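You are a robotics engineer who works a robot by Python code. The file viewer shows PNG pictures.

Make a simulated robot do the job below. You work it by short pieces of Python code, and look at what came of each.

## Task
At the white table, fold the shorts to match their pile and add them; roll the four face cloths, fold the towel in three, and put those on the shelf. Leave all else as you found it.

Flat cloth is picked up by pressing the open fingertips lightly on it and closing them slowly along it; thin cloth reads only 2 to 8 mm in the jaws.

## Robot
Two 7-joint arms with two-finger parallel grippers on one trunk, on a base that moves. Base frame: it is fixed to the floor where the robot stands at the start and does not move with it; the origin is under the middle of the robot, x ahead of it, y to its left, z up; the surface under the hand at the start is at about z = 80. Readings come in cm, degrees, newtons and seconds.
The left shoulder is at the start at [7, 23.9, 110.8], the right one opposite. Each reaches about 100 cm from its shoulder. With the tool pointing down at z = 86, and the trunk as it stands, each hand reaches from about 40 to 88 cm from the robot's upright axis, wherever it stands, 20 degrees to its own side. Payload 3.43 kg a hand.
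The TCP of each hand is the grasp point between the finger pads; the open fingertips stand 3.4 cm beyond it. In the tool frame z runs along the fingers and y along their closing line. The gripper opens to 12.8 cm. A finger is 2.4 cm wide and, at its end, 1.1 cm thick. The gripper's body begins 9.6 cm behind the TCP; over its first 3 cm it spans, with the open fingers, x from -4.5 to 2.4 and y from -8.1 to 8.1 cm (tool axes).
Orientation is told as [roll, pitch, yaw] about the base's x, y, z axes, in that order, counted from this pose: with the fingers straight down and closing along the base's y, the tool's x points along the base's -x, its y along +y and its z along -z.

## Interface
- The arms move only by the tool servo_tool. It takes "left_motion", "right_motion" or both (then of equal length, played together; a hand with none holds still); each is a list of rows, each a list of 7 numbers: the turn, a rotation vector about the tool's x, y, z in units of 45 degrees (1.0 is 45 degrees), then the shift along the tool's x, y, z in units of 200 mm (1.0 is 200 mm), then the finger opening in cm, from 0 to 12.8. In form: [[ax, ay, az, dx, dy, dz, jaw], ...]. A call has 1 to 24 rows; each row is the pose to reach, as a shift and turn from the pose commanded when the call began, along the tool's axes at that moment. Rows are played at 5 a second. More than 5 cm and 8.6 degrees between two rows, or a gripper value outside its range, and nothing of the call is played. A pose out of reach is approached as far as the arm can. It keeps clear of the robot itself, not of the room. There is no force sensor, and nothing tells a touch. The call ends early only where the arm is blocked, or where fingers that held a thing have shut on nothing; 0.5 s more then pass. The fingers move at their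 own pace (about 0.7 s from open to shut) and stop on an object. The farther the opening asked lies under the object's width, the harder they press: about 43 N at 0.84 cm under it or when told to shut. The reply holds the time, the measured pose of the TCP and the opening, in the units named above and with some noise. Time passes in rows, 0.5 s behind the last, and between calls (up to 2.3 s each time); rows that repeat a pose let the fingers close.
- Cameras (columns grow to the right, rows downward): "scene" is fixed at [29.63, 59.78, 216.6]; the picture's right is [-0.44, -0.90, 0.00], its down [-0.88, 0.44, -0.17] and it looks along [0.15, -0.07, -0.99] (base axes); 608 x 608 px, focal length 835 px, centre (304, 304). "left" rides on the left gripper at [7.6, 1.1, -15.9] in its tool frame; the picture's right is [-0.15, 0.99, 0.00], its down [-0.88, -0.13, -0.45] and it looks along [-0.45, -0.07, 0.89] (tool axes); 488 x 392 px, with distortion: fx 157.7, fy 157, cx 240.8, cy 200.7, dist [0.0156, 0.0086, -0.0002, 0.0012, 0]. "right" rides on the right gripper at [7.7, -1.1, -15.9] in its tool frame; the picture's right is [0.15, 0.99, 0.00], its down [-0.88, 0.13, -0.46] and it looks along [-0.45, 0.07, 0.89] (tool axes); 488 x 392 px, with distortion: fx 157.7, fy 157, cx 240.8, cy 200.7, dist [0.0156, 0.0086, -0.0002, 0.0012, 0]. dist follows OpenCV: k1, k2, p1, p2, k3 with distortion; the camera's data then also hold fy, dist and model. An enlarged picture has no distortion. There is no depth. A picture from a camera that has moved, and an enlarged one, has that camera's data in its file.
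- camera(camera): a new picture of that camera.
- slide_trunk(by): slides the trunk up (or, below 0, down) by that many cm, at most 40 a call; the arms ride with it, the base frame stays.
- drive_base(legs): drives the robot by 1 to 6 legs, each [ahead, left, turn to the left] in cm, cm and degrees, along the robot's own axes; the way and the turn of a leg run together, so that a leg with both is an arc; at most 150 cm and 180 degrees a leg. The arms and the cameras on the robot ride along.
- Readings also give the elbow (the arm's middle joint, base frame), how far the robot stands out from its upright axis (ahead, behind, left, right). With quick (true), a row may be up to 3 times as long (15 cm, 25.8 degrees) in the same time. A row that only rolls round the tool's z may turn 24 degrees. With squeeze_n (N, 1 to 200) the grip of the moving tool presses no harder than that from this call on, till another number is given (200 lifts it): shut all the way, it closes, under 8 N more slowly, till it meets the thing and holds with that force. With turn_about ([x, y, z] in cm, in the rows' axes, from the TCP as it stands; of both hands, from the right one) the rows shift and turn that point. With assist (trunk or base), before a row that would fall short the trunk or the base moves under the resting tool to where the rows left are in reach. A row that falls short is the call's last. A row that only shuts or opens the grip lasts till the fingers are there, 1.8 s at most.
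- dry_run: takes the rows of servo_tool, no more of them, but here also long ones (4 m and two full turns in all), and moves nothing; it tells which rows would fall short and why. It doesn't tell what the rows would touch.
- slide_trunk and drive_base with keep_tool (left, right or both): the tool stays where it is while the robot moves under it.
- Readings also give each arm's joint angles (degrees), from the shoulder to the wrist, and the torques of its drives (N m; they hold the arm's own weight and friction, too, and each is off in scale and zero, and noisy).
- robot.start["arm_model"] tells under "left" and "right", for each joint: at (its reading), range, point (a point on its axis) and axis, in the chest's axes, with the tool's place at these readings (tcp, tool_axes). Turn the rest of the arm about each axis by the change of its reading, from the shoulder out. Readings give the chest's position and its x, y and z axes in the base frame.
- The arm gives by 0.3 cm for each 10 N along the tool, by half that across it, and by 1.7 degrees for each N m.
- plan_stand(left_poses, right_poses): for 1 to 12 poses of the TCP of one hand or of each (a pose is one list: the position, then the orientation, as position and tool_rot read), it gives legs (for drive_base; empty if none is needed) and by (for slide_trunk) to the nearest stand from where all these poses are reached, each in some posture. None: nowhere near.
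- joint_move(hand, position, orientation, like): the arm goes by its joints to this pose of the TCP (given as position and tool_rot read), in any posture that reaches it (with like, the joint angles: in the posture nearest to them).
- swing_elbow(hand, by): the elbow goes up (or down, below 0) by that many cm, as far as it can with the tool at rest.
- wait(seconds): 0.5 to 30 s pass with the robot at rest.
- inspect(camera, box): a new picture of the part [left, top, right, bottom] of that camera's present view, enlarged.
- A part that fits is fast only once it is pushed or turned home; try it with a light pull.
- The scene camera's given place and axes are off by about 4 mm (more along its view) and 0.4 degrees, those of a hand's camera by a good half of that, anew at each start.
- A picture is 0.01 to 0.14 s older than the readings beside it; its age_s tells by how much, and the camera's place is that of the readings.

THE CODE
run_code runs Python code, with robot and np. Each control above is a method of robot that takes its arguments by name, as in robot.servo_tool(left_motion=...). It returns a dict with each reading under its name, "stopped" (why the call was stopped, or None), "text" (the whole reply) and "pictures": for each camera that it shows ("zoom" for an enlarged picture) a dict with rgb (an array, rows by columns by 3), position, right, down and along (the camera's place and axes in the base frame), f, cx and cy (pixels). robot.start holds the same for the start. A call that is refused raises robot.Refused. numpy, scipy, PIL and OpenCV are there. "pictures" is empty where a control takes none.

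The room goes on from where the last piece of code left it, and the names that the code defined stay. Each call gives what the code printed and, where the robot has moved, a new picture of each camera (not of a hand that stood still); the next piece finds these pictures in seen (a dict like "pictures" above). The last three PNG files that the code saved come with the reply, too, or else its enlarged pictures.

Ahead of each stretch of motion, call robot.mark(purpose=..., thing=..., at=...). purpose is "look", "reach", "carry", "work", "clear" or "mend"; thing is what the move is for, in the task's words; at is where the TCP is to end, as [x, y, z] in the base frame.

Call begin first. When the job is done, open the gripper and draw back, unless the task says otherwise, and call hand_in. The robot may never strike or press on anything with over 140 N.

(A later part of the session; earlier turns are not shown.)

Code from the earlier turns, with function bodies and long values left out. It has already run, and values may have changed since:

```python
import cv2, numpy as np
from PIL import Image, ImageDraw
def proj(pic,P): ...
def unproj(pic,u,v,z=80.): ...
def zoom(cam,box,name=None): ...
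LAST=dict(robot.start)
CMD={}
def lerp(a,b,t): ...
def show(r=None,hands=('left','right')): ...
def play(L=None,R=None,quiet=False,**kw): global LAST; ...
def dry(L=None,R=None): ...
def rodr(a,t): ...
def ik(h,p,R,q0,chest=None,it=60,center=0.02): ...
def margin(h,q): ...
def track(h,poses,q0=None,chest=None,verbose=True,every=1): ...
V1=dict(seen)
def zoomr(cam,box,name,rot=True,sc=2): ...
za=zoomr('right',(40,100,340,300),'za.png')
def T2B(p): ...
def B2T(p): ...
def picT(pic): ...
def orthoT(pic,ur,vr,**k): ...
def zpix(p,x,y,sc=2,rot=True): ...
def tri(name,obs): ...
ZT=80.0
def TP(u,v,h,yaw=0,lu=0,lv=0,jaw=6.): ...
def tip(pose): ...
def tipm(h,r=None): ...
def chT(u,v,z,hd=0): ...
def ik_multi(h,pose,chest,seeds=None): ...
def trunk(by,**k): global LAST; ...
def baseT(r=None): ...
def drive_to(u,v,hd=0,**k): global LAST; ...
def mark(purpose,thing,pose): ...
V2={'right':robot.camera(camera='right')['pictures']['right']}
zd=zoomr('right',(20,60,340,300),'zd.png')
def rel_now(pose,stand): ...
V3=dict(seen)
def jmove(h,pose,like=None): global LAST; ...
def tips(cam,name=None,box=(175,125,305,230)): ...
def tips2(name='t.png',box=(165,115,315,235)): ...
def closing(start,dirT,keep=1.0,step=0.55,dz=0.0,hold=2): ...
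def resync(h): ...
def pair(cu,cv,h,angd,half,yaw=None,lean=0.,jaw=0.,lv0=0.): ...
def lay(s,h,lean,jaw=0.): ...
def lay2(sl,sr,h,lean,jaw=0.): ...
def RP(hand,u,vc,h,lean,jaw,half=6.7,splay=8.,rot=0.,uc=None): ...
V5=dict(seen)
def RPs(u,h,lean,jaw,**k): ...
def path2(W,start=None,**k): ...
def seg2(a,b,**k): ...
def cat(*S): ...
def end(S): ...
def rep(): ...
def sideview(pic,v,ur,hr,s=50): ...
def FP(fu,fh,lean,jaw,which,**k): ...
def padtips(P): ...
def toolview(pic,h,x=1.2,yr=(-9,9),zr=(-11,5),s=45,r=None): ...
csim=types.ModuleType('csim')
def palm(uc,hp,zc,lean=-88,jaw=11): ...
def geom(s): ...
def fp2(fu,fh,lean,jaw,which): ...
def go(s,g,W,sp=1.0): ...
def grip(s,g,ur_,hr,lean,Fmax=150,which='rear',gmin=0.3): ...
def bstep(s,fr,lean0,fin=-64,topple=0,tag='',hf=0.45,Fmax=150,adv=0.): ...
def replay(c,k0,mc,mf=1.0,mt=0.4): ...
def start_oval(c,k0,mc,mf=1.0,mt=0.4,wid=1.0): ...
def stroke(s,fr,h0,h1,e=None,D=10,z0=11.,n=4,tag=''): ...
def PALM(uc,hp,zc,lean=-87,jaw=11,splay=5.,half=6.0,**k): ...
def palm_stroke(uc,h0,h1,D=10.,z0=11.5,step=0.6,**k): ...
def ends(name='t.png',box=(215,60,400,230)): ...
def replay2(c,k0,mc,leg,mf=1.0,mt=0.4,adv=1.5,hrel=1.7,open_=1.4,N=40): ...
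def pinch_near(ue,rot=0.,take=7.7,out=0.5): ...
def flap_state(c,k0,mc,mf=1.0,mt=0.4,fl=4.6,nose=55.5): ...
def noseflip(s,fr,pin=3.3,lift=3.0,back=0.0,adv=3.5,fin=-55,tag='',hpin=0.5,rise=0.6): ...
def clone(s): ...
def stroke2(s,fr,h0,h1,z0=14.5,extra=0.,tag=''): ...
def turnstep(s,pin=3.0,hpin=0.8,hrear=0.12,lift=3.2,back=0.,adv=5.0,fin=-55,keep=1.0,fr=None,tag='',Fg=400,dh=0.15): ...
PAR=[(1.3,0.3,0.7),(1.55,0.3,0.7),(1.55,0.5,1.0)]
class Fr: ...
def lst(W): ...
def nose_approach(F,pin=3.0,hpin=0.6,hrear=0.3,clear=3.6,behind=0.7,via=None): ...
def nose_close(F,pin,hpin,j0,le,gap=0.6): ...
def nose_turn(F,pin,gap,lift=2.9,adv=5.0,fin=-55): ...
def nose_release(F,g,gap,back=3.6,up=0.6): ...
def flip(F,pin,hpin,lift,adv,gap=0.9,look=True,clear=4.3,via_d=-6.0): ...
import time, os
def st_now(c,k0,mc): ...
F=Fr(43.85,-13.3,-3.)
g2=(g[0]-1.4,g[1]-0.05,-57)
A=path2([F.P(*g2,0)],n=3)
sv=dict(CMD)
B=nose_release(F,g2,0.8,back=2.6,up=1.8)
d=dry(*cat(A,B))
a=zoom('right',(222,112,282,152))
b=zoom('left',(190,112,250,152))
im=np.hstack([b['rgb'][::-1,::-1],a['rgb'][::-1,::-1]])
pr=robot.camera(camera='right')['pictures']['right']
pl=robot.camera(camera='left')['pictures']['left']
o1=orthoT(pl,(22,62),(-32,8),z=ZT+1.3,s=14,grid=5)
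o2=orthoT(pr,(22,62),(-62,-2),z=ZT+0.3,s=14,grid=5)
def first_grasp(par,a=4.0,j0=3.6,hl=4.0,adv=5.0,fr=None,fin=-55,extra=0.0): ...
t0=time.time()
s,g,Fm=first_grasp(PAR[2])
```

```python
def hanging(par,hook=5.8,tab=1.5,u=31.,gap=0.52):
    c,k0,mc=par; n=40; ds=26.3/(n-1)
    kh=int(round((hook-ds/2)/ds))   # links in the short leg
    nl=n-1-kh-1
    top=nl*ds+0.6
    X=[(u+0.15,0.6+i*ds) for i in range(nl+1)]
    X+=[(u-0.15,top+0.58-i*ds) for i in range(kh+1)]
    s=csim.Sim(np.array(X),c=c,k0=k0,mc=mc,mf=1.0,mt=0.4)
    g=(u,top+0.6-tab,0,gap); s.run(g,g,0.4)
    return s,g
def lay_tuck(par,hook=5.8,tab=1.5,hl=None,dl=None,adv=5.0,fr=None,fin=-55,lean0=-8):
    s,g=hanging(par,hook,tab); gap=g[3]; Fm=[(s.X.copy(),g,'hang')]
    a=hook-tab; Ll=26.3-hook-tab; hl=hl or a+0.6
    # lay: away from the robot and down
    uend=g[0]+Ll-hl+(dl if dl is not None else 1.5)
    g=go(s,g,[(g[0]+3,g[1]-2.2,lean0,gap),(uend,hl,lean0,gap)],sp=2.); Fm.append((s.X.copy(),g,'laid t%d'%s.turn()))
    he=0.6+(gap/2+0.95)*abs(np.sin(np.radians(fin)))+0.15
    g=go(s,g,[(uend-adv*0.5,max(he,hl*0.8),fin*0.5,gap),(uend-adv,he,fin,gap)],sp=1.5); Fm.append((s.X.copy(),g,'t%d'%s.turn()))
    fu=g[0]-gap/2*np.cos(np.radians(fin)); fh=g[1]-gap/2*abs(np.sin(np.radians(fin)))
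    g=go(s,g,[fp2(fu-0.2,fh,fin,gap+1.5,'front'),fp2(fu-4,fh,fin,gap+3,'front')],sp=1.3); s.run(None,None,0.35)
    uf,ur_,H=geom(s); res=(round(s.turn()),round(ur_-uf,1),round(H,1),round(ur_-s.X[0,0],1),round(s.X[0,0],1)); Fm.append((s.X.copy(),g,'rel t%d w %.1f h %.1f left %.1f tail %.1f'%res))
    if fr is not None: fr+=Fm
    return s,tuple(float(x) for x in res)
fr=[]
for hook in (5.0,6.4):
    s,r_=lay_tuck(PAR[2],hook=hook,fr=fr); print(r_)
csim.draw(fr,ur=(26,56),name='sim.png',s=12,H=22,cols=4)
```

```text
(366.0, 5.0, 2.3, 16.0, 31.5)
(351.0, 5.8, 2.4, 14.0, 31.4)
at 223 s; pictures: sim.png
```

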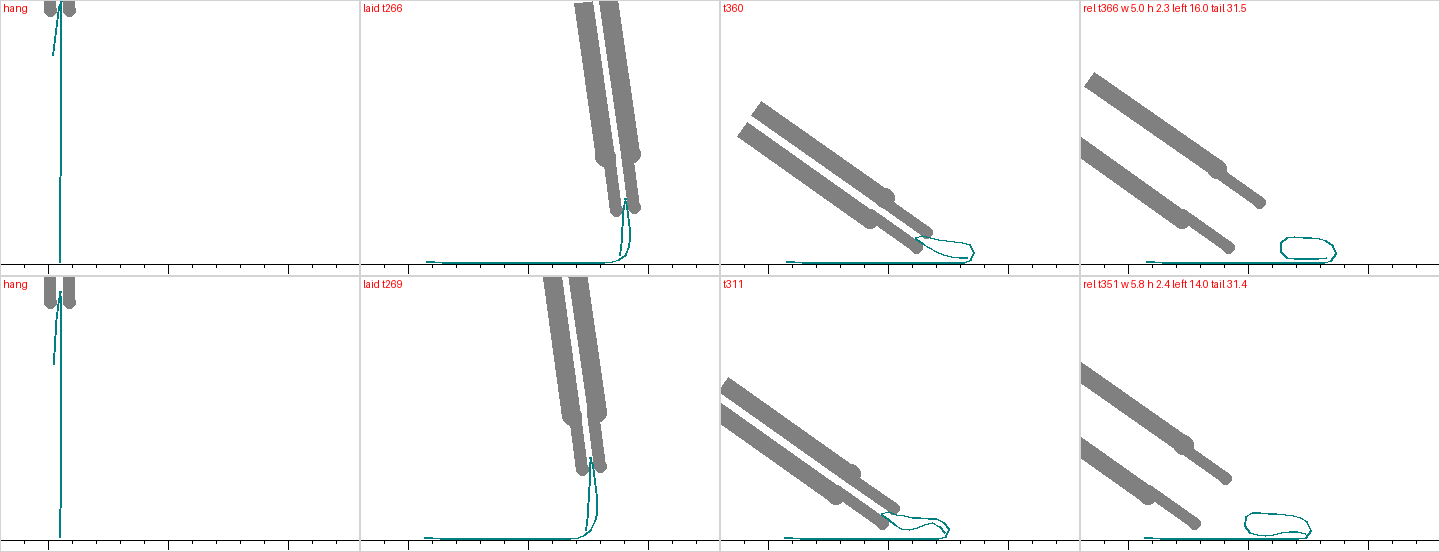

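```python
t0=time.time(); ST={}; fr=[]
for hook in (5.0,5.7,6.4,7.1):
    for dh,adv in ((0.6,5.0),(-0.3,4.2),(0.6,6.2)):
        o=[]
        for ip,par in enumerate(PAR):
            f=[]; s,r_=lay_tuck(par,hook=hook,hl=hook-1.5+dh,adv=adv,fr=f); ST[hook,dh,adv,ip]=s; o.append(r_[:4])
            fr.append((f[-1][0],None,'%g %g %g t%d'%(hook,dh,adv,r_[0])))
        print(hook,dh,adv,o)
print(time.time()-t0)
csim.draw(fr,ur=(38,54),name='sim.png',s=11,H=5,cols=9)
```

```text
5.0 0.6 5.0 [(363.0, 5.0, 2.1, 16.4), (367.0, 4.9, 2.5, 16.1), (366.0, 5.0, 2.3, 16.0)]
5.0 -0.3 4.2 [(364.0, 4.2, 2.2, 17.4), (367.0, 4.2, 2.6, 17.1), (363.0, 4.2, 2.5, 16.9)]
5.0 0.6 6.2 [(362.0, 5.7, 2.0, 16.0), (365.0, 5.4, 2.4, 15.5), (362.0, 5.5, 2.3, 15.4)]
5.7 0.6 5.0 [(365.0, 5.5, 2.0, 15.3), (358.0, 5.0, 2.7, 15.9), (353.0, 4.7, 2.7, 15.8)]
5.7 -0.3 4.2 [(308.0, 4.7, 2.0, 16.1), (183.0, 5.1, 1.6, 20.8), (177.0, 5.2, 1.7, 20.7)]
5.7 0.6 6.2 [(362.0, 6.2, 1.8, 14.7), (364.0, 5.3, 2.4, 15.0), (361.0, 5.2, 2.4, 15.0)]
6.4 0.6 5.0 [(364.0, 6.0, 2.0, 14.4), (362.0, 5.3, 2.7, 14.8), (351.0, 5.8, 2.4, 14.0)]
6.4 -0.3 4.2 [(251.0, 4.9, 2.1, 14.8), (181.0, 4.1, 2.2, 15.2), (266.0, 4.8, 2.4, 14.6)]
6.4 0.6 6.2 [(362.0, 6.6, 1.7, 13.5), (359.0, 5.9, 2.4, 14.0), (370.0, 6.3, 2.2, 13.3)]
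7.1 0.6 5.0 [(214.0, 5.3, 2.2, 13.6), (370.0, 6.3, 2.4, 13.1), (314.0, 6.2, 2.3, 12.7)]
7.1 -0.3 4.2 [(178.0, 4.6, 2.1, 14.4), (208.0, 4.9, 2.4, 13.7), (240.0, 5.1, 2.5, 13.4)]
7.1 0.6 6.2 [(359.0, 6.4, 1.9, 13.5), (371.0, 6.7, 2.2, 12.4), (372.0, 6.7, 2.2, 12.3)]
103.43517994880676
at 223 s; pictures: sim.png
```

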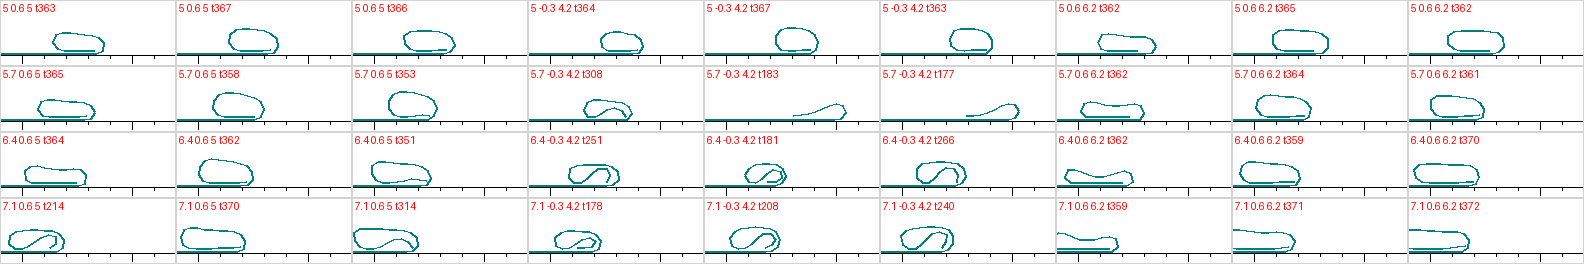

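```python
def turn2(s,pin=3.0,hpin=0.75,lean=20.,lift=3.8,adv=6.0,fin=-56,fr=None,Fg=400,behind=0.7):
    uf,ur_,H=geom(s); up=ur_-pin; a=np.radians(lean)
    # rear finger stays at table level; the front finger comes down while closing
    j0=(pin+behind)/np.cos(a); hr=0.1+0.5*np.sin(a)
    hf=max(hpin,hr+j0*np.sin(a))
    g=fp2(up,hf+3,lean,j0,'front'); g=go(s,g,[fp2(up,hf,lean,j0,'front')],sp=2)
    j=j0
    while j>0.3:
        j-=0.1; hf=max(hpin,hr+j*np.sin(a)); g1=fp2(up,hf,lean,j,'front'); s.run(g,g1,0.02); g=g1
        if j<2.2 and s.Fn>Fg: break
    gap=g[3]; F=[(s.X.copy(),g,'gap %.1f t%d'%(gap,s.turn()))]
    u0=g[0]; he=0.6+(gap/2+0.95)*abs(np.sin(np.radians(fin)))+0.15
    g=go(s,g,[(u0,lift,-8,gap)],sp=1.5); F.append((s.X.copy(),g,'t%d'%s.turn()))
    g=go(s,g,[(u0-adv*0.5,max(he,lift*0.92),fin*0.5,gap),(u0-adv,he,fin,gap)],sp=1.5); F.append((s.X.copy(),g,'t%d'%s.turn()))
    fu=g[0]-gap/2*np.cos(np.radians(fin)); fh=g[1]-gap/2*abs(np.sin(np.radians(fin)))
    g=go(s,g,[fp2(fu-0.2,fh,fin,gap+1.5,'front'),fp2(fu-4,fh,fin,gap+3,'front')],sp=1.3); s.run(None,None,0.35)
    uf,ur_,H=geom(s); res=(round(s.turn()),round(ur_-uf,1),round(H,1),round(ur_-s.X[0,0],1)); F.append((s.X.copy(),g,'rel t%d w %.1f h %.1f left %.1f'%res))
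    if fr is not None: fr+=F
    return tuple(float(x) for x in res)
t0=time.time(); fr=[]
for nm,fn in [('A',lambda s,k:turnstep(s,pin=2.8,hpin=(0.8,1.05)[k],hrear=0.25,lift=3.8,adv=5.5)),
              ('B',lambda s,k:turnstep(s,pin=3.2,hpin=(0.8,1.05)[k],hrear=0.25,lift=3.8,adv=6.5)),
              ('C',lambda s,k:turnstep(s,pin=3.2,hpin=(0.6,0.8)[k],hrear=0.25,lift=3.8,adv=6.5)),
              ('D',lambda s,k:turn2(s,pin=3.0,hpin=(0.7,0.9)[k],lean=15,lift=3.8,adv=6.2)),
              ('E',lambda s,k:turn2(s,pin=3.0,hpin=(0.7,0.9)[k],lean=28,lift=3.8,adv=6.2))]:
    for ip in range(3):
        s=clone(ST[5.7,0.6,5.0,ip] if ip==0 else ST[5.0,0.6,6.2,ip]); o=[]
        for k in range(2):
            o.append(fn(s,k)); fr.append((s.X.copy(),None,'%s%d t%d'%(nm,ip,o[-1][0])))
        print(nm,ip,o)
print(time.time()-t0)
csim.draw(fr,ur=(29,47),name='sim.png',s=14,H=5,cols=6)
```

```text
A 0 [(580.0, 5.5, 2.1, 12.2), (724.0, 5.6, 2.6, 7.9)]
A 1 [(515.0, 5.4, 2.8, 12.3), (731.0, 5.6, 2.4, 7.3)]
A 2 [(519.0, 5.0, 3.2, 11.7), (659.0, 4.9, 3.3, 7.5)]
B 0 [(571.0, 5.5, 2.1, 10.8), (722.0, 6.0, 2.5, 6.6)]
B 1 [(546.0, 5.4, 2.8, 11.2), (594.0, 6.1, 2.7, 7.2)]
B 2 [(544.0, 5.6, 2.6, 10.6), (717.0, 5.7, 2.8, 5.9)]
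C 0 [(560.0, 6.3, 2.0, 11.2), (723.0, 6.1, 2.4, 6.7)]
C 1 [(536.0, 5.7, 2.7, 11.0), (579.0, 6.0, 2.6, 7.1)]
C 2 [(539.0, 5.6, 2.7, 10.5), (715.0, 5.8, 2.8, 5.8)]
D 0 [(567.0, 5.5, 2.1, 11.2), (726.0, 5.9, 2.4, 6.7)]
D 1 [(547.0, 5.4, 2.7, 11.1), (725.0, 5.7, 2.9, 6.0)]
D 2 [(537.0, 5.2, 2.8, 11.2), (712.0, 5.5, 2.9, 6.4)]
E 0 [(571.0, 5.7, 2.0, 11.2), (725.0, 5.8, 2.5, 6.7)]
E 1 [(546.0, 5.3, 2.8, 11.3), (725.0, 5.7, 2.9, 6.3)]
E 2 [(529.0, 5.0, 3.1, 11.4), (706.0, 5.6, 2.9, 6.6)]
72.56143426895142
at 223 s; pictures: sim.png
```

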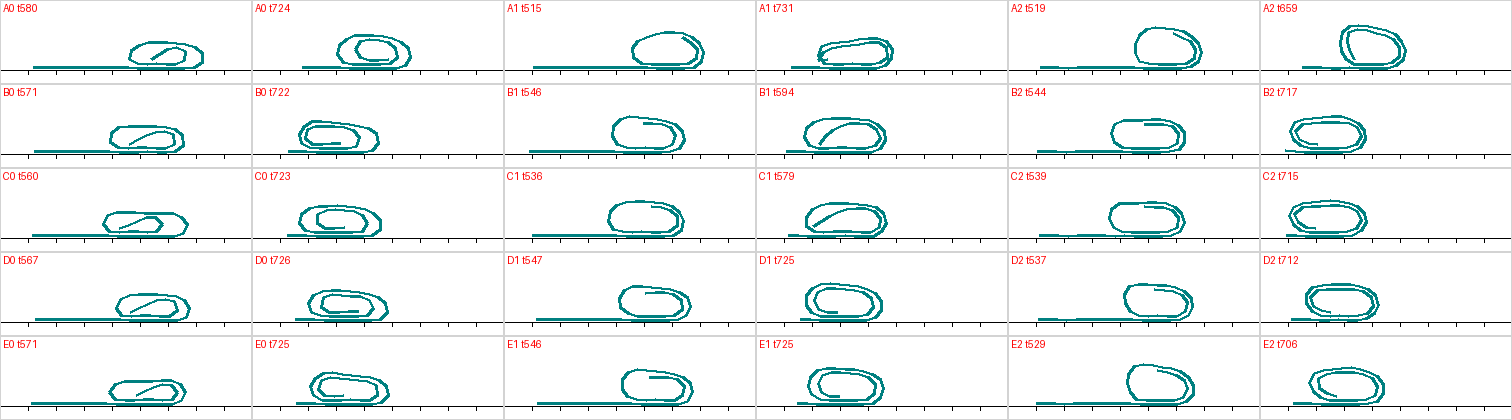

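```python
show()
print('elbows T',[np.round(B2T(np.array(LAST[h+'_elbow'])),1) for h in ('left','right')])
print({k:LAST[k] for k in LAST if 'stand' in k or 'axis' in k})
ps=robot.start['pictures']
Image.fromarray(ps['right']['rgb']).resize((976,784),Image.LANCZOS).save('a.png')
print(np.round(B2T(np.array(ps['right']['position'])),1))
orthoT(ps['right'],(-40,110),(-150,20),z=ZT,s=5,grid=10,name='o.png')
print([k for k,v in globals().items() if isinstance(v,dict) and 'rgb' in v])
```

```text
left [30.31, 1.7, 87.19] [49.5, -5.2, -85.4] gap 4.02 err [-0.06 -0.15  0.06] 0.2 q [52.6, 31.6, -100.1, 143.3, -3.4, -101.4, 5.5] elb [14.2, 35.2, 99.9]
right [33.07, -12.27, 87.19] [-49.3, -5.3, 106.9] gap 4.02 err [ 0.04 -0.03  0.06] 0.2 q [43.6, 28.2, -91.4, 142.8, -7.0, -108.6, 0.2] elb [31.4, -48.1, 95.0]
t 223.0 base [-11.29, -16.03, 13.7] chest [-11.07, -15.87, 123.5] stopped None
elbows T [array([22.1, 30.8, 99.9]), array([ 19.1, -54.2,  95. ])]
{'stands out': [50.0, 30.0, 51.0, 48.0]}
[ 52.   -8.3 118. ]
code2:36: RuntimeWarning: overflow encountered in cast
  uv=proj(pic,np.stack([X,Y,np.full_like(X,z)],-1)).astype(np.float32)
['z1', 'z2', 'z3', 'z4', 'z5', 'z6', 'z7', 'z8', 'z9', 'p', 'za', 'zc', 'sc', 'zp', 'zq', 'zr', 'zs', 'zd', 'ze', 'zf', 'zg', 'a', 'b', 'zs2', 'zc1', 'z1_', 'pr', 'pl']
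at 223 s; pictures: a.png, o.png
```

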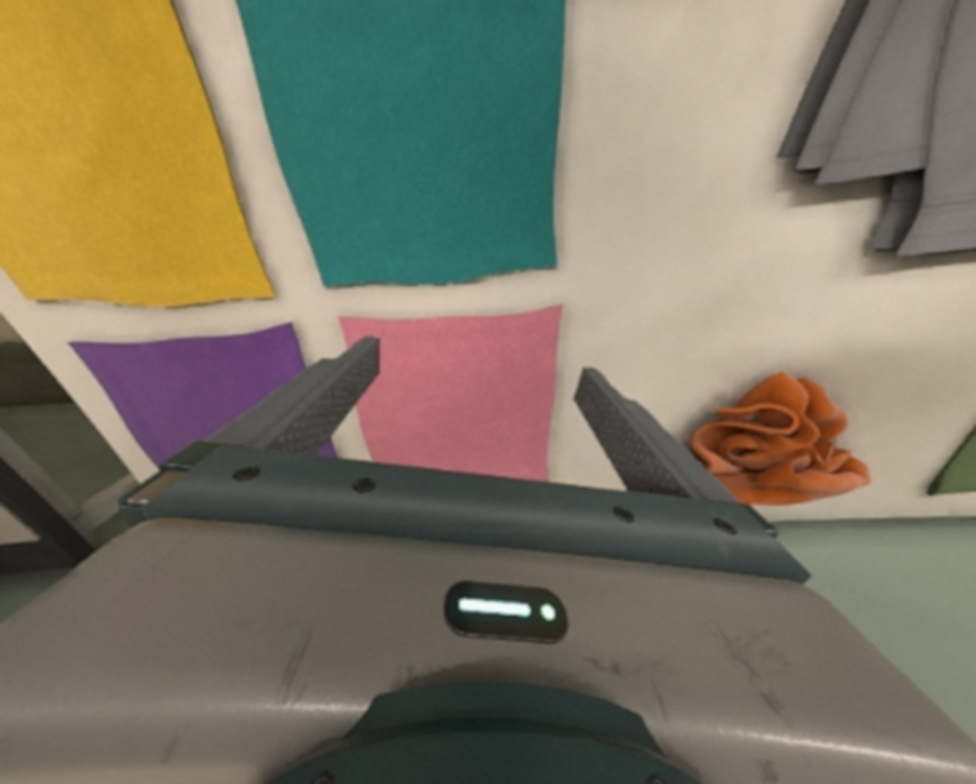

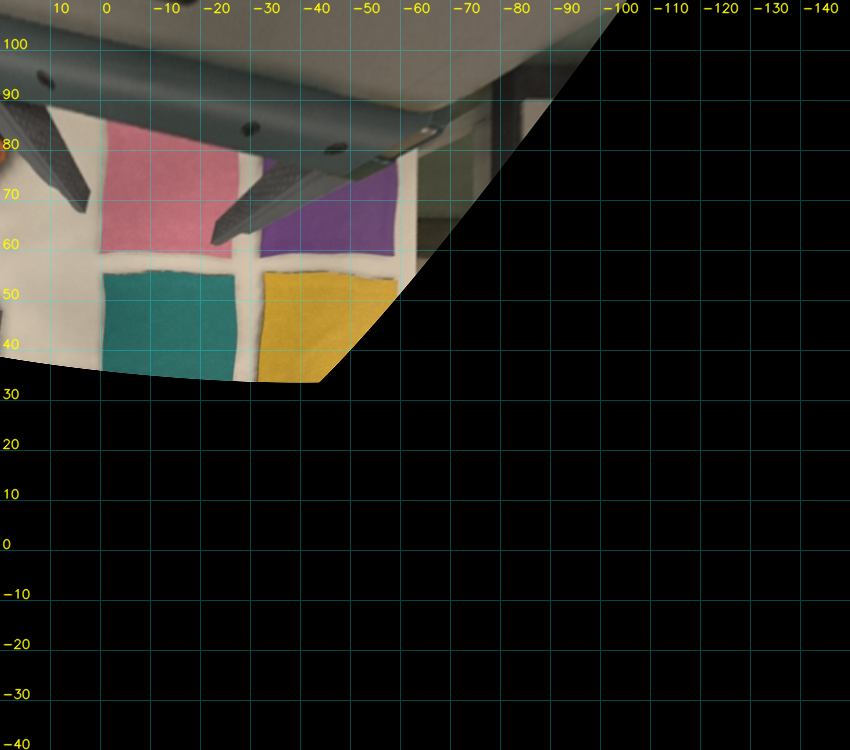

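```python
def allpics():
    out=[]
    def rec(n,v,d):
        if isinstance(v,dict):
            if 'rgb' in v and 'position' in v: out.append((n,v)); return
            if d<3:
                for k,x in v.items(): rec(n+'.'+str(k),x,d+1)
        elif isinstance(v,(list,tuple)) and d<3 and len(v)<60:
            for i,x in enumerate(v):
                if isinstance(x,(dict,list,tuple)): rec(n+'[%d]'%i,x,d+1)
    for k,v in list(globals().items()):
        if not k.startswith('__'): rec(k,v,0)
    return out
AP=allpics(); P0=T2B([30,-90,90]); sel=[]
for n,p in AP:
    uv=proj(p,P0); H,W=p['rgb'].shape[:2]
    ok=0<uv[0]<W and 0<uv[1]<H
    print(n,p['rgb'].shape,np.round(B2T(np.array(p['position'])),0),np.round(uv) if ok else '-')
    if ok: sel.append((n,p))
print(os.listdir('.'))
```

```text
seen.scene (608, 608, 3) [ 43.  51. 217.] -
seen.right (392, 488, 3) [ 18. -29.  98.] -
seen.left (392, 488, 3) [20.  5. 98.] [282. 360.]
z1 (608, 608, 3) [ 43.  51. 217.] -
z2 (608, 608, 3) [ 43.  51. 217.] -
z3 (608, 608, 3) [ 43.  51. 217.] -
z4 (392, 488, 3) [ 43.  34. 112.] -
z5 (392, 488, 3) [ 52.  -8. 118.] -
z6 (392, 488, 3) [ 52.  -8. 118.] -
z7 (608, 608, 3) [ 43.  51. 217.] -
z8 (392, 488, 3) [ 52.  -8. 118.] -
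z9 (392, 488, 3) [ 43.  34. 112.] -
p (608, 608, 3) [ 43.  51. 217.] -
V1.scene (608, 608, 3) [ 43.  51. 217.] -
V1.right (392, 488, 3) [ 31.  -9. 116.] -
V1.left (392, 488, 3) [ 52.  58. 123.] -
za (392, 488, 3) [ 31.  -9. 116.] -
zc (392, 488, 3) [ 52.  58. 123.] -
sc (608, 608, 3) [ 43.  51. 217.] -
zp (608, 608, 3) [ 43.  51. 217.] -
zq (392, 488, 3) [ 52.  58. 123.] -
zr (608, 608, 3) [ 43.  51. 217.] -
zs (608, 608, 3) [ 43.  51. 217.] -
V2.right (392, 488, 3) [ 31.  -9. 129.] -
zd (392, 488, 3) [ 31.  -9. 129.] -
ze (392, 488, 3) [ 52.  58. 136.] -
V3.scene (608, 608, 3) [ 43.  51. 217.] -
V3.right (392, 488, 3) [ 45.  65. 129.] -
V3.left (392, 488, 3) [ 72. 108. 119.] -
V4.scene (608, 608, 3) [ 43.  51. 217.] -
V4.right (392, 488, 3) [ 76.  49. 116.] -
V4.left (392, 488, 3) [ 79. 107. 102.] -
zf (392, 488, 3) [ 79. 107. 102.] -
zg (392, 488, 3) [ 76.  49. 116.] -
a (392, 488, 3) [ 18. -29.  98.] -
b (392, 488, 3) [20.  5. 98.] -
zs2 (608, 608, 3) [ 43.  51. 217.] -
zc1 (608, 608, 3) [ 43.  51. 217.] -
V5.scene (608, 608, 3) [ 43.  51. 217.] -
V5.right (392, 488, 3) [ 54. -30. 109.] -
V5.left (392, 488, 3) [ 54.   4. 109.] [217. 354.]
z1_ (608, 608, 3) [ 43.  51. 217.] -
pr (392, 488, 3) [ 18. -29.  98.] -
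pl (392, 488, 3) [20.  5. 98.] [282. 360.]
ps.scene (608, 608, 3) [ 43.  51. 217.] -
ps.right (392, 488, 3) [ 52.  -8. 118.] -
ps.left (392, 488, 3) [ 43.  34. 112.] -
['za.png', 'o3.png', 'z6.png', 'now.json', '.link', 't.png', 'z9.png', 'o_scene.png', 'sv.png', 't0.png', '.new', 'a.png', '.mark', 'o_left.png', 's.png', 'zf.png', '.shown', 'z8.png', 'zq.png', 'z3.png', 'z1.png', 'o1.png', 'csim.py', 'ze.png', 'zp.png', 'z4.png', 'sim2.png', 'printed.txt', 'zd.png', 'zr.png', 'z5.png', '__pycache__', 'o2.png', 'pics', 'z7.png', 'z2.png', 'sim.png', 'o.png', 'zs.png', 'ov.png', 'zc.png', 'o_right.png', 'zb.png']
at 223 s; pictures: none, as the robot has not moved
```

```python
im=np.vstack([np.hstack([V1['right']['rgb'],V2['right']['rgb'],zd['rgb']]),np.hstack([V5['left']['rgb'],V3['right']['rgb'],za['rgb']])])
Image.fromarray(im).save('a.png')
zoom('left',(60,200,420,392),'t.png')
print(len(os.listdir('pics')),sorted(os.listdir('pics'))[:8])
```

```text
658 ['000_left.json', '000_left.png', '000_right.json', '000_right.png', '000_scene.json', '000_scene.png', '001_left.json', '001_left.png']
at 223 s; pictures: a.png, t.png
```

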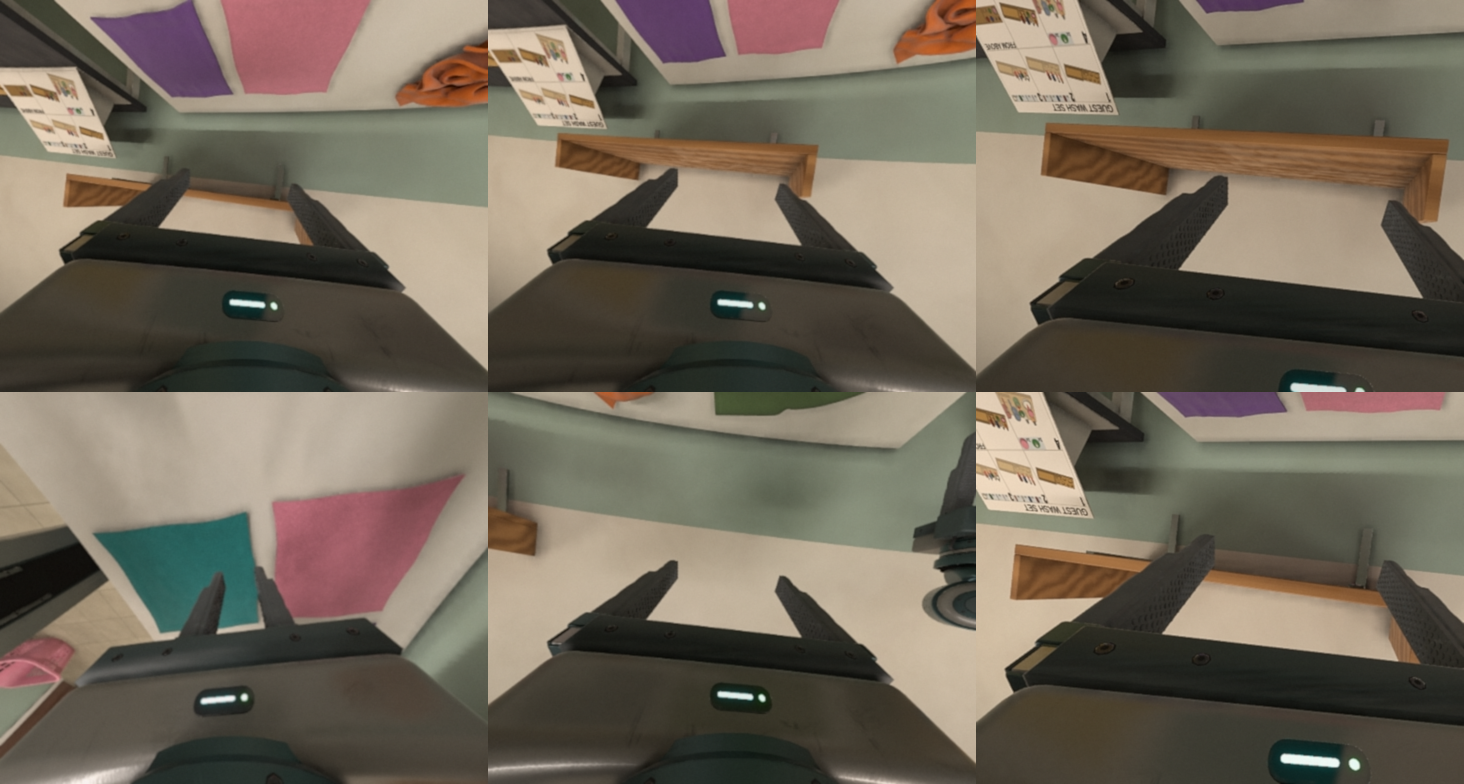

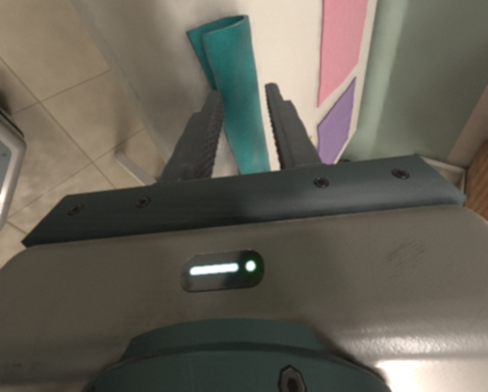

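```python
for px in [(35,265),(70,262),(20,290),(50,248)]:
    print(px,np.round(B2T(unproj(V5['left'],*px,z=0.)),0),np.round(B2T(unproj(V5['left'],*px,z=25.)),0))
tri('sign top corner',[(V1['right'],115,156),(V2['right'],117,128)])
tri('sign bottom corner',[(V1['right'],71,67),(V2['right'],76,26)])
tri('black table far corner',[(V1['right'],146,110),(V2['right'],149,84)])
o1=orthoT(V5['left'],(-80,60),(-220,0),z=0.,s=3,grid=20); o2=orthoT(pr,(-80,60),(-220,0),z=0.,s=3,grid=20); o3=orthoT(pl,(-80,60),(-220,0),z=0.,s=3,grid=20)
o4=orthoT(V1['right'],(-20,120),(-220,0),z=78.,s=3,grid=20)
Image.fromarray(np.vstack([np.hstack([o1,o2]),np.hstack([o3,o4])])).save('o.png')
```

```text
(35, 265) [-187. -122.    0.] [-132.  -93.   25.]
(70, 262) [-152. -125.    0.] [-105.  -95.   25.]
(20, 290) [-244. -163.    0.] [-175. -125.   25.]
(50, 248) [-152. -100.    0.] [-105.  -76.   25.]
sign top corner [ 87.78 -87.81 105.31] [0.11 0.11]
sign bottom corner [ 68.8  -81.72  81.78] [0.4 0.4]
black table far corner [ 96.84 -82.51  79.05] [0.12 0.12]
at 223 s; pictures: o.png
```

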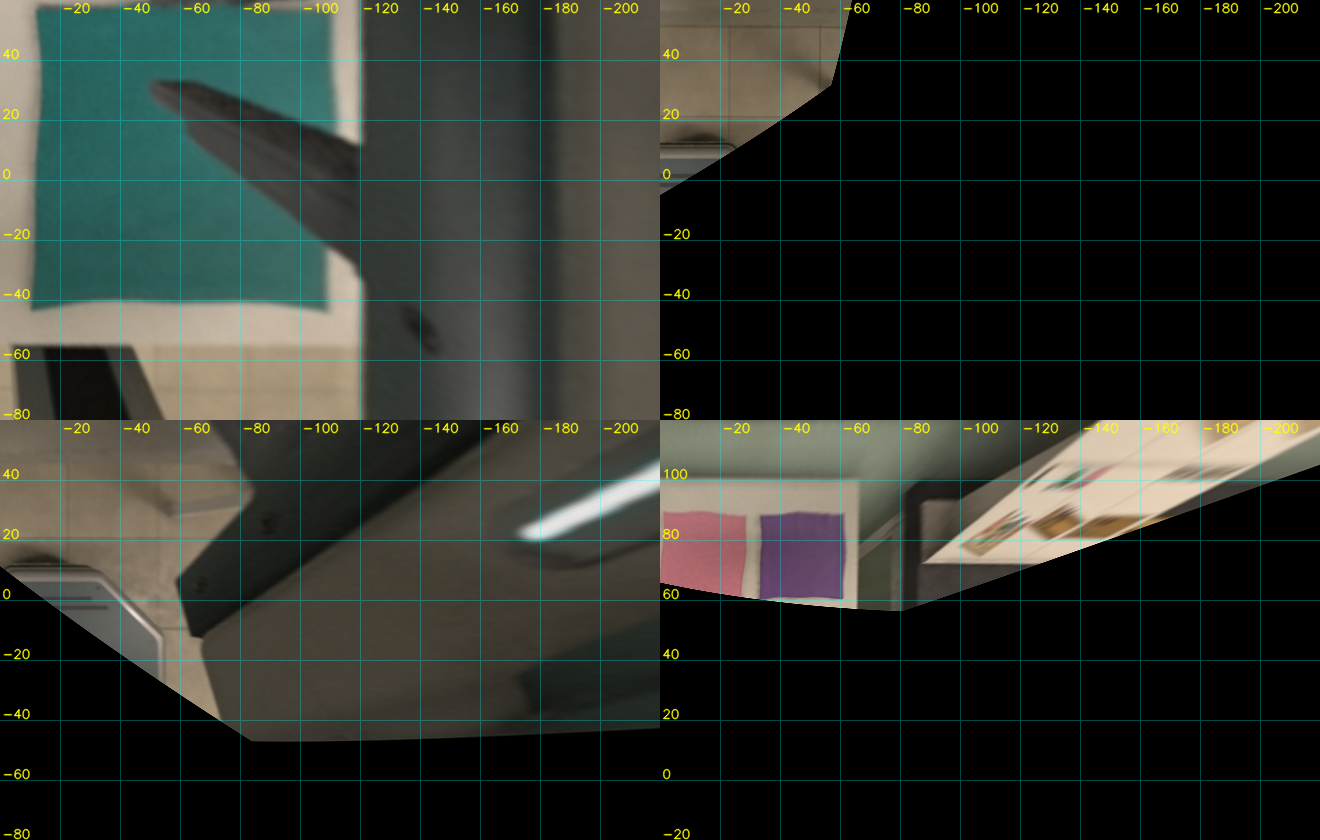

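```python
import json
cands=[]
for f in sorted(os.listdir('pics')):
    if not f.endswith('.json'): continue
    j=json.load(open('pics/'+f))
    if 'position' not in j: continue
    try:
        best=None
        for P in ([45,-88,80],[25,-88,80]):
            uv=proj(j,T2B(P)); 
            if 0<uv[0]<488 and 0<uv[1]<392 and 'scene' not in f and (uv[1]<240 or uv[0]<25 or uv[0]>465): cands.append((f,P[0],np.round(uv)))
    except Exception as e: pass
print(cands)
```

```text
[]
at 223 s; pictures: none, as the robot has not moved
```

```python
HOOK=5.7; J0=3.8
def edge_approach(Fe,hover=None):
    """Fe: frame on the near edge"""
    A=path2([Fe.P(HOOK,1.2,0,J0)],v=2.5); B=seg2(end(A),Fe.P(HOOK,0.15,0,J0),n=3)
    dv=(Fe.e[0],Fe.e[1],0)
    return cat(A,B,(closing(B[0][-1],dv,step=0.55,hold=3),closing(B[1][-1],dv,step=0.55,hold=3)))
def flip_lay(Fe,Ft,start=None,hl=5.0,dl=1.8,lean=-12):
    """lift the pinched cloth clear, then lay it with its free edge at frame Ft"""
    d0=HOOK+(J0-0.5)/2; Ll=26.3-HOOK-1.7
    p0=np.array([Fe.u,Fe.v])+Fe.e*d0; p1=np.array([Ft.u,Ft.v])+Ft.e*(-0.8)
    pm=p0+(p1-p0)*0.6; Fm=Fr(pm[0],pm[1],(Fe.rot+Ft.rot)/2)
    up=path2([Fe.P(d0,2.5,0,0),Fm.P(0,Ll*0.7,-6,0),Ft.P(-0.8,Ll+1.3,-8,0)],start=start,v=2.6,smooth=2.0)
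    de=Ll-hl+dl
    dn=path2([Ft.P(2.5,Ll-1.2,-8,0),Ft.P(de,hl,lean,0)],start=end(up),v=2.2,smooth=1.5)
    return up,dn,de
def tuck(Ft,de,hl=5.0,adv=5.4,fin=-55,gap=0.55):
    he=0.6+(gap/2+0.95)*abs(np.sin(np.radians(fin)))+0.2
    return path2([Ft.P(de-adv*0.5,hl*0.8,fin*0.62,0),Ft.P(de-adv,he,fin,0)],v=1.0,w=7,smooth=0.6),(de-adv,he,fin)
stand=(-15.3,-33,0); ch=chT(stand[0],stand[1],123.5)
for nm,Fe,Ft in [('yellow',Fr(30,-44.3,-3),Fr(34,-43.5,0)),('purple',Fr(59.5,-45,0),Fr(46.5,-43.5,0))]:
    K=[Fe.P(HOOK,8,0,4),Fe.P(HOOK,0.15,0,4),Fe.P(HOOK+1.7,0.15,0,0)]
    up,dn,de=flip_lay(Fe,Ft,start=K[-1])
    for i,h in enumerate(('left','right')):
        P=[k[i] for k in K]+up[i]+dn[i]+[Ft.P(de-5,2,-55,0)[i],Ft.P(13,1,8,3)[i],Ft.P(6,2,-55,0)[i],Ft.P(8,1,8,3)[i],Ft.P(0,2,-57,0)[i],Ft.P(-1.5,5,-48,0)[i]]
        q=np.array(LAST[h+'_joint angles'],float); out=[]; E=[]
        for p_ in P:
            q,ep,er,pts=ik(h,p_[0],p_[1],q,ch,it=30); out.append((round(max(ep,er/3),1),)+tuple(margin(h,q))); E.append(B2T(pts[3]))
        E=np.array(E); print(nm,h,'worst',max(out),'min margin',min(o[1:] for o in out),'elbow range',np.round(E.min(0)),np.round(E.max(0)))
```

```text
yellow left worst (0.0, 39, 6) min margin (6, 6) elbow range [23. -5. 96.] [ 33.   1. 129.]
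yellow right worst (1.8, 1, 4) min margin (1, 4) elbow range [  8. -88.  98.] [ 27. -78. 126.]
purple left worst (5.2, 13, 2) min margin (10, 2) elbow range [ 26. -22. 101.] [ 34.   1. 127.]
purple right worst (29.0, 1, 4) min margin (1, 4) elbow range [ 27. -65. 101.] [ 34. -54. 127.]
at 223 s; pictures: none, as the robot has not moved
```

```python
def chk(seqs,stand,z=123.5,q0=None,verbose=False):
    ch=chT(stand[0],stand[1],z,stand[2]); res=[]
    for i,h in enumerate(('left','right')):
        q=np.array((q0 or {}).get(h,LAST[h+'_joint angles']),float); out=[]; E=[]
        for k,pp_ in enumerate(seqs):
            p_=pp_[i]; q1,ep,er,pts=ik(h,p_[0],p_[1],q,ch,it=30); e=round(max(ep,er/3),1)
            if e<1: q=q1
            out.append((e,k)+tuple(margin(h,q1))); E.append(B2T(pts[3]))
            if verbose: print(h,k,np.round(tip(p_),1),np.round(q1),e,np.round(E[-1]))
        E=np.array(E); res.append('%s worst %s marg %s elb %s %s'%(h[0],max(out)[:2],min(o[2:]+(o[1],) for o in out),np.round(E.min(0)),np.round(E.max(0))))
    print(stand,z,' | '.join(res))
def keyposes(Fe,Ft):
    Ll=26.3-HOOK-1.7; de=Ll-5+1.8
    return [Fe.P(HOOK,8,0,4),Fe.P(HOOK,0.15,0,4),Fe.P(HOOK+1.7,0.15,0,0),Ft.P(-0.8,Ll+1.3,-8,0),Ft.P(de,5,-12,0),Ft.P(de-5.4,2,-55,0),Ft.P(14,1,12,3),Ft.P(6,2,-55,0),Ft.P(9,1,12,3),Ft.P(0,2,-57,0),Ft.P(-1.5,5,-48,0)]
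KY=keyposes(Fr(30,-44.3,-3),Fr(34,-43.5,0)); KP=keyposes(Fr(59.5,-45,0),Fr(46.5,-43.5,0))
for st in [(-15.3,-33,0),(-17,-33,0),(-17,-36,0),(-17,-33,-5),(-17,-30,-8)]:
    chk(KY,st)
for st in [(-15.3,-33,0),(-10,-33,0),(-6,-33,0),(-6,-33,-5),(-3,-33,0)]:
    chk(KP,st)
```

```text
(-15.3, -33, 0) 123.5 l worst (0.0, 10) marg (6, 6, 10) elb [24. -7. 97.] [ 33.   1. 126.] | r worst (1.8, 10) marg (1, 4, 10) elb [  9. -88.  98.] [ 28. -76. 123.]
(-17, -33, 0) 123.5 l worst (np.float64(0.0), 10) marg (8, 6, 10) elb [23. -8. 98.] [ 31.   1. 126.] | r worst (0.6, 10) marg (1, 4, 10) elb [ 10. -88. 101.] [ 27. -75. 123.]
(-17, -36, 0) 123.5 l worst (0.0, 10) marg (10, 6, 10) elb [22. -9. 97.] [ 31.   1. 126.] | r worst (0.2, 10) marg (1, 4, 10) elb [ 12. -88.  99.] [ 28. -76. 124.]
(-17, -33, -5) 123.5 l worst (0.0, 10) marg (5, 6, 10) elb [25. -7. 97.] [ 33.   1. 126.] | r worst (0.0, 10) marg (3, 4, 10) elb [  8. -88. 100.] [ 26. -73. 124.]
(-17, -30, -8) 123.5 l worst (0.0, 10) marg (3, 6, 10) elb [27. -6. 98.] [ 35.   0. 126.] | r worst (0.0, 10) marg (4, 4, 10) elb [  4. -87. 101.] [ 25. -71. 123.]
(-15.3, -33, 0) 123.5 l worst (4.9, 2) marg (11, 2, 1) elb [ 25. -21.  99.] [ 33.   1. 122.] | r worst (28.3, 9) marg (1, 4, 3) elb [ 27. -65. 101.] [ 34. -52. 126.]
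(-10, -33, 0) 123.5 l worst (0.0, 10) marg (12, 2, 2) elb [ 31. -21. 100.] [ 39.   0. 123.] | r worst (0.0, 10) marg (7, 4, 10) elb [ 19. -87. 102.] [ 36. -69. 122.]
(-6, -33, 0) 123.5 l worst (0.0, 10) marg (11, 6, 10) elb [ 35. -13.  99.] [ 43.   1. 124.] | r worst (0.0, 10) marg (2, 4, 10) elb [ 21. -88. 101.] [ 39. -73. 122.]
(-6, -33, -5) 123.5 l worst (0.0, 10) marg (8, 6, 10) elb [ 36. -10.  98.] [ 45.   1. 125.] | r worst (np.float64(0.0), 10) marg (5, 4, 10) elb [ 19. -87. 100.] [ 38. -71. 123.]
(-3, -33, 0) 123.5 l worst (0.0, 10) marg (6, 6, 10) elb [36. -9. 97.] [ 45.   1. 125.] | r worst (1.7, 10) marg (1, 4, 10) elb [ 21. -88.  98.] [ 41. -76. 123.]
at 223 s; pictures: none, as the robot has not moved
```

```python
stand=(-17,-33,-4); Fe=Fr(29.6,-44.5,-3)
Hv=Fe.P(HOOK,8,0,J0); Hn=tuple(rel_now(x,stand) for x in Hv)
via=tuple(lerp(CMD[h],Hn[i],0.25) for i,h in enumerate(('left','right')))
via=tuple((v_[0]+np.array([0,0,2.0]),v_[1],v_[2]) for v_ in via)
S=path2([via,Hn],v=3.,smooth=1.5)
d=dry(*S); print(len(S[0]),[np.round(tip(x),1) for x in S[0]])
if 'short' not in d['text']:
    mark('reach','face cloths',Hv[1]); play(*S,quiet=True)
    drive_to(*stand); rep()
```

```text
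every row is in reach
8 [array([33.2, -6.9,  6.1]), array([33.9, -7.9,  7.2]), array([34.6, -9. ,  7.5]), array([ 35.4, -10.1,   7.5]), array([ 36.2, -11.3,   7.6]), array([ 36.9, -12.4,   7.7]), array([ 37.5, -13.4,   7.8]), array([ 38.1, -14.3,   8. ])]
left [43.52, -28.21, 91.34] [0.0, -7.9, -79.2] gap 4.02 err [0. 0. 0.] 0.0 q [65.1, 18.1, -71.7, 107.5, 70.3, -98.0, -6.0] elb [30.0, 5.3, 106.9]
right [46.15, -42.27, 91.45] [0.1, -7.9, 100.7] gap 4.02 err [0. 0. 0.] 0.0 q [59.2, 37.8, -62.3, 115.7, 73.8, -99.2, -21.2] elb [37.0, -76.9, 106.5]
t 228.4 base [-9.09, -35.8, 9.8] chest [-8.35, -36.02, 123.45] stopped None
baseT [-17.3 -32.6  -3.9]
tips [array([ 35.58, -38.18,   7.97]), array([ 34.85, -51.53,   8.08])] gaps 4.02 4.02
at 228 s; pictures: scene, right, left
```

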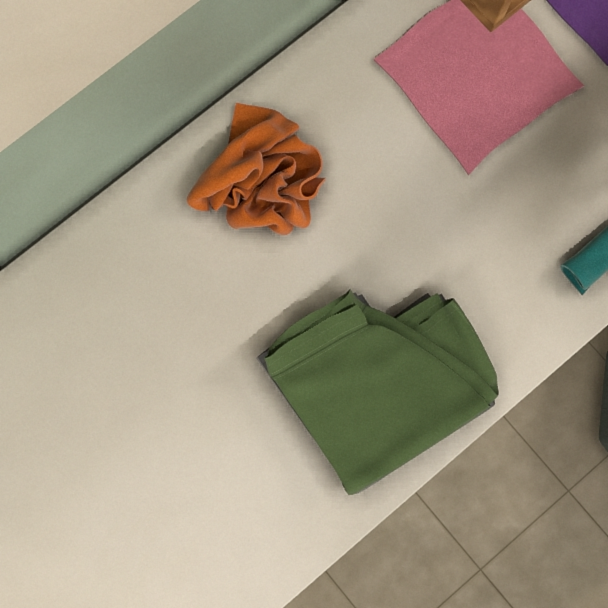

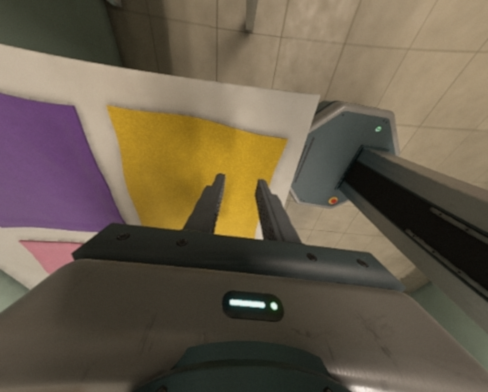

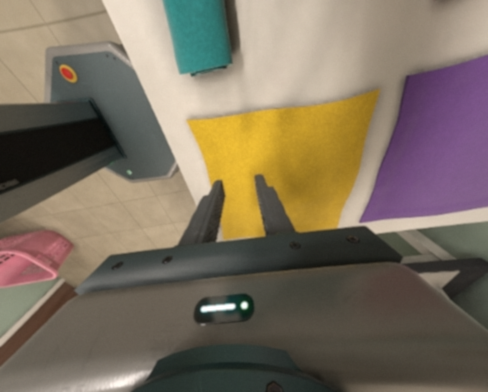

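```python
pl,pr=seen['left'],seen['right']; VY=dict(seen)
print('leg',np.round(B2T(unproj(pr,248,32,z=0.)),1), 'rear leg',np.round(B2T(unproj(pr,116,5,z=0.)),1))
o1=orthoT(pl,(22,92),(-66,-22),z=ZT+0.25,s=12,grid=5); o2=orthoT(pr,(22,92),(-66,-22),z=ZT+0.25,s=12,grid=5)
Image.fromarray(np.hstack([o1,o2])).save('o.png')
```

```text
leg [ 36.4 -83.4   0. ] rear leg [ 93.8 -84.7   0. ]
at 228 s; pictures: o.png
```

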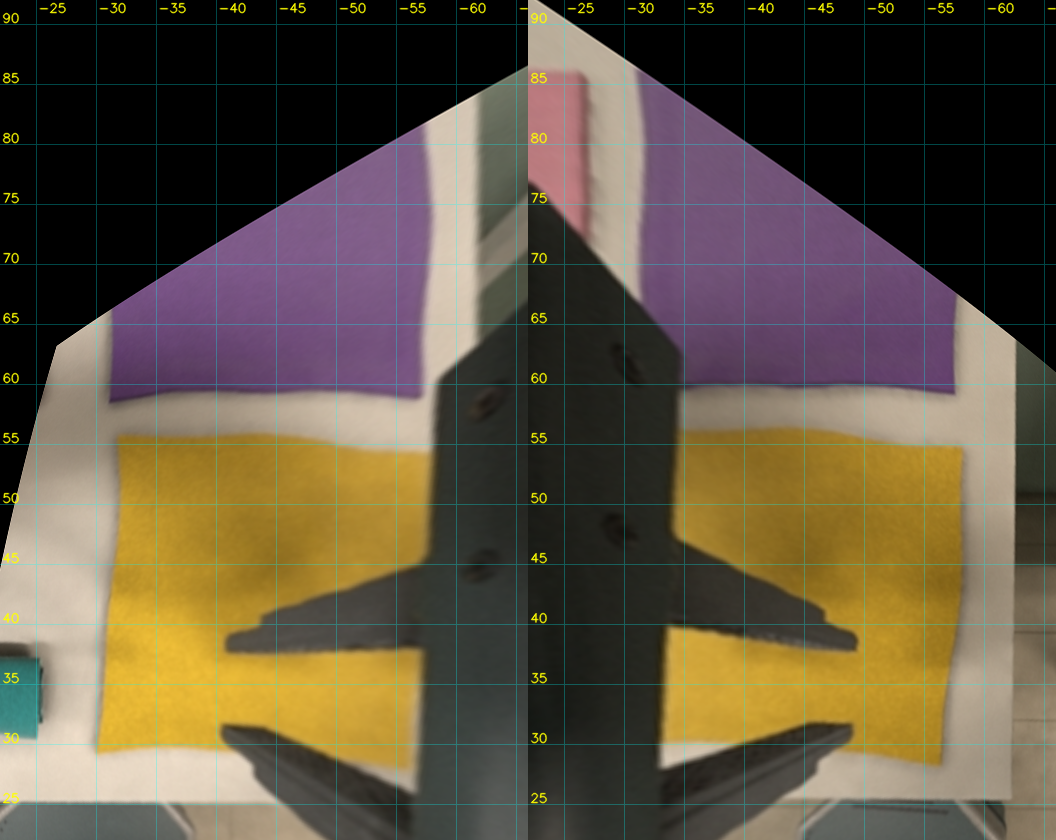

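```python
Fe=Fr(29.4,-43.4,-3.5); Ft=Fr(34,-43.6,-3.)
S=edge_approach(Fe)
mark('reach','face cloths',end(S)[1]); play(*S,squeeze_n=15,quiet=True); rep()
tips2(box=(180,100,305,205),name='t0.png')
```

```text
tips [array([ 37.08, -37.2 ,   0.49]), array([ 36.34, -50.52,   0.49])] gaps 0.46 0.48
at 233 s; pictures: scene, right, left, t0.png
```

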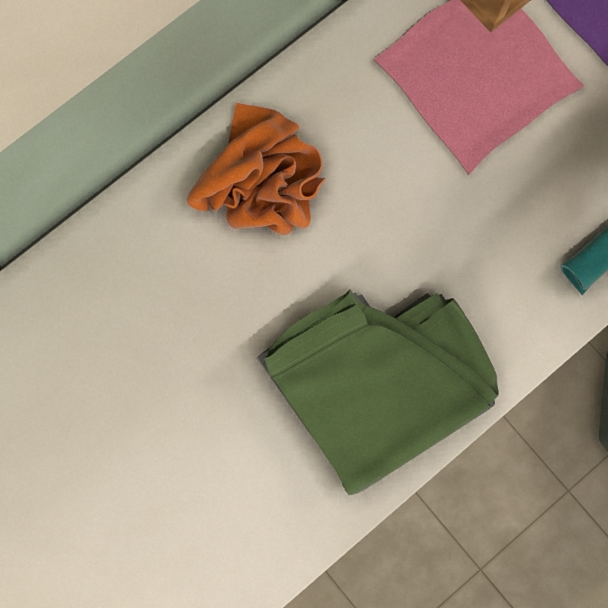

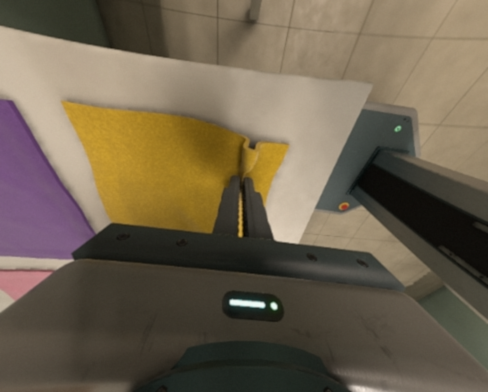

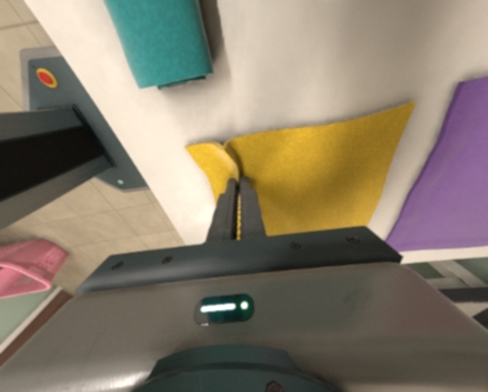

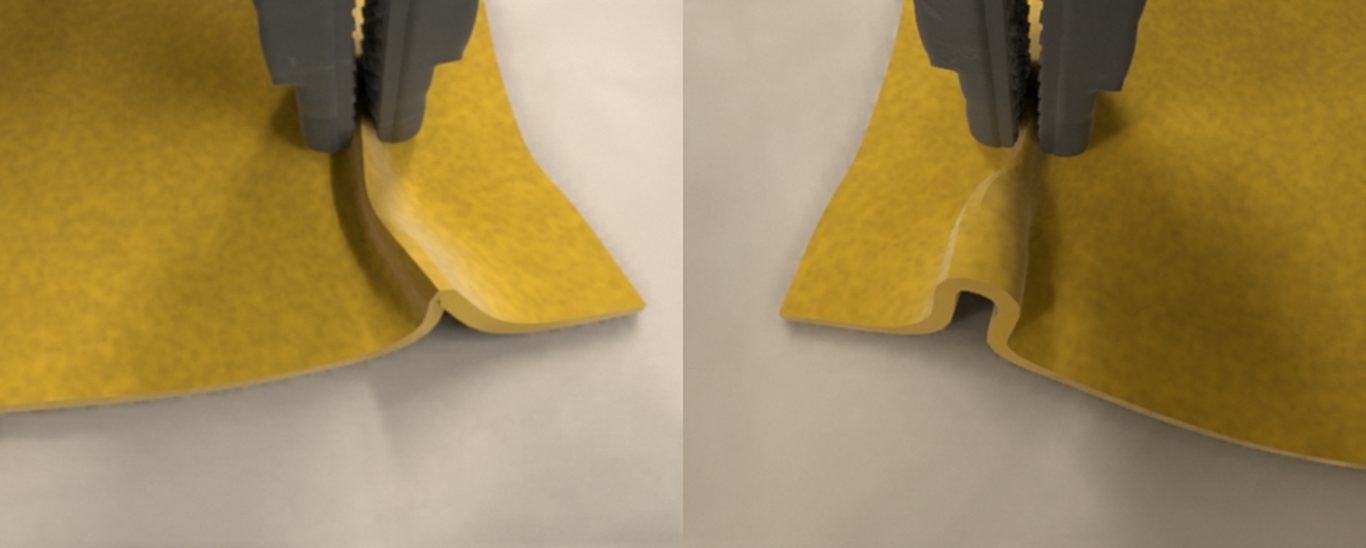

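```python
def flip_up(Fe,Ft,extra=2.0):
    d0=HOOK+(J0-0.5)/2; Ll=26.3-HOOK-1.7
    p0=np.array([Fe.u,Fe.v])+Fe.e*d0; p1=np.array([Ft.u,Ft.v])+Ft.e*(-1.2)
    pm=p0+(p1-p0)*0.62; Fm=Fr(pm[0],pm[1],(Fe.rot+Ft.rot)/2)
    return path2([Fe.P(d0,2.5,0,0),Fm.P(0,Ll*0.7,-6,0),Ft.P(-1.2,Ll+extra,-8,0)],v=2.6,smooth=2.0)
S=flip_up(Fe,Ft); d=dry(*S)
if 'short' not in d['text']:
    mark('work','face cloths',end(S)[1]); play(*S,quiet=True); rep()
    tips2(box=(150,60,330,220),name='t0.png')
```

```text
every row is in reach
tips [array([ 33.05, -36.87,  20.93]), array([ 32.44, -50.25,  20.89])] gaps 0.45 0.45
at 236 s; pictures: scene, right, left, t0.png
```

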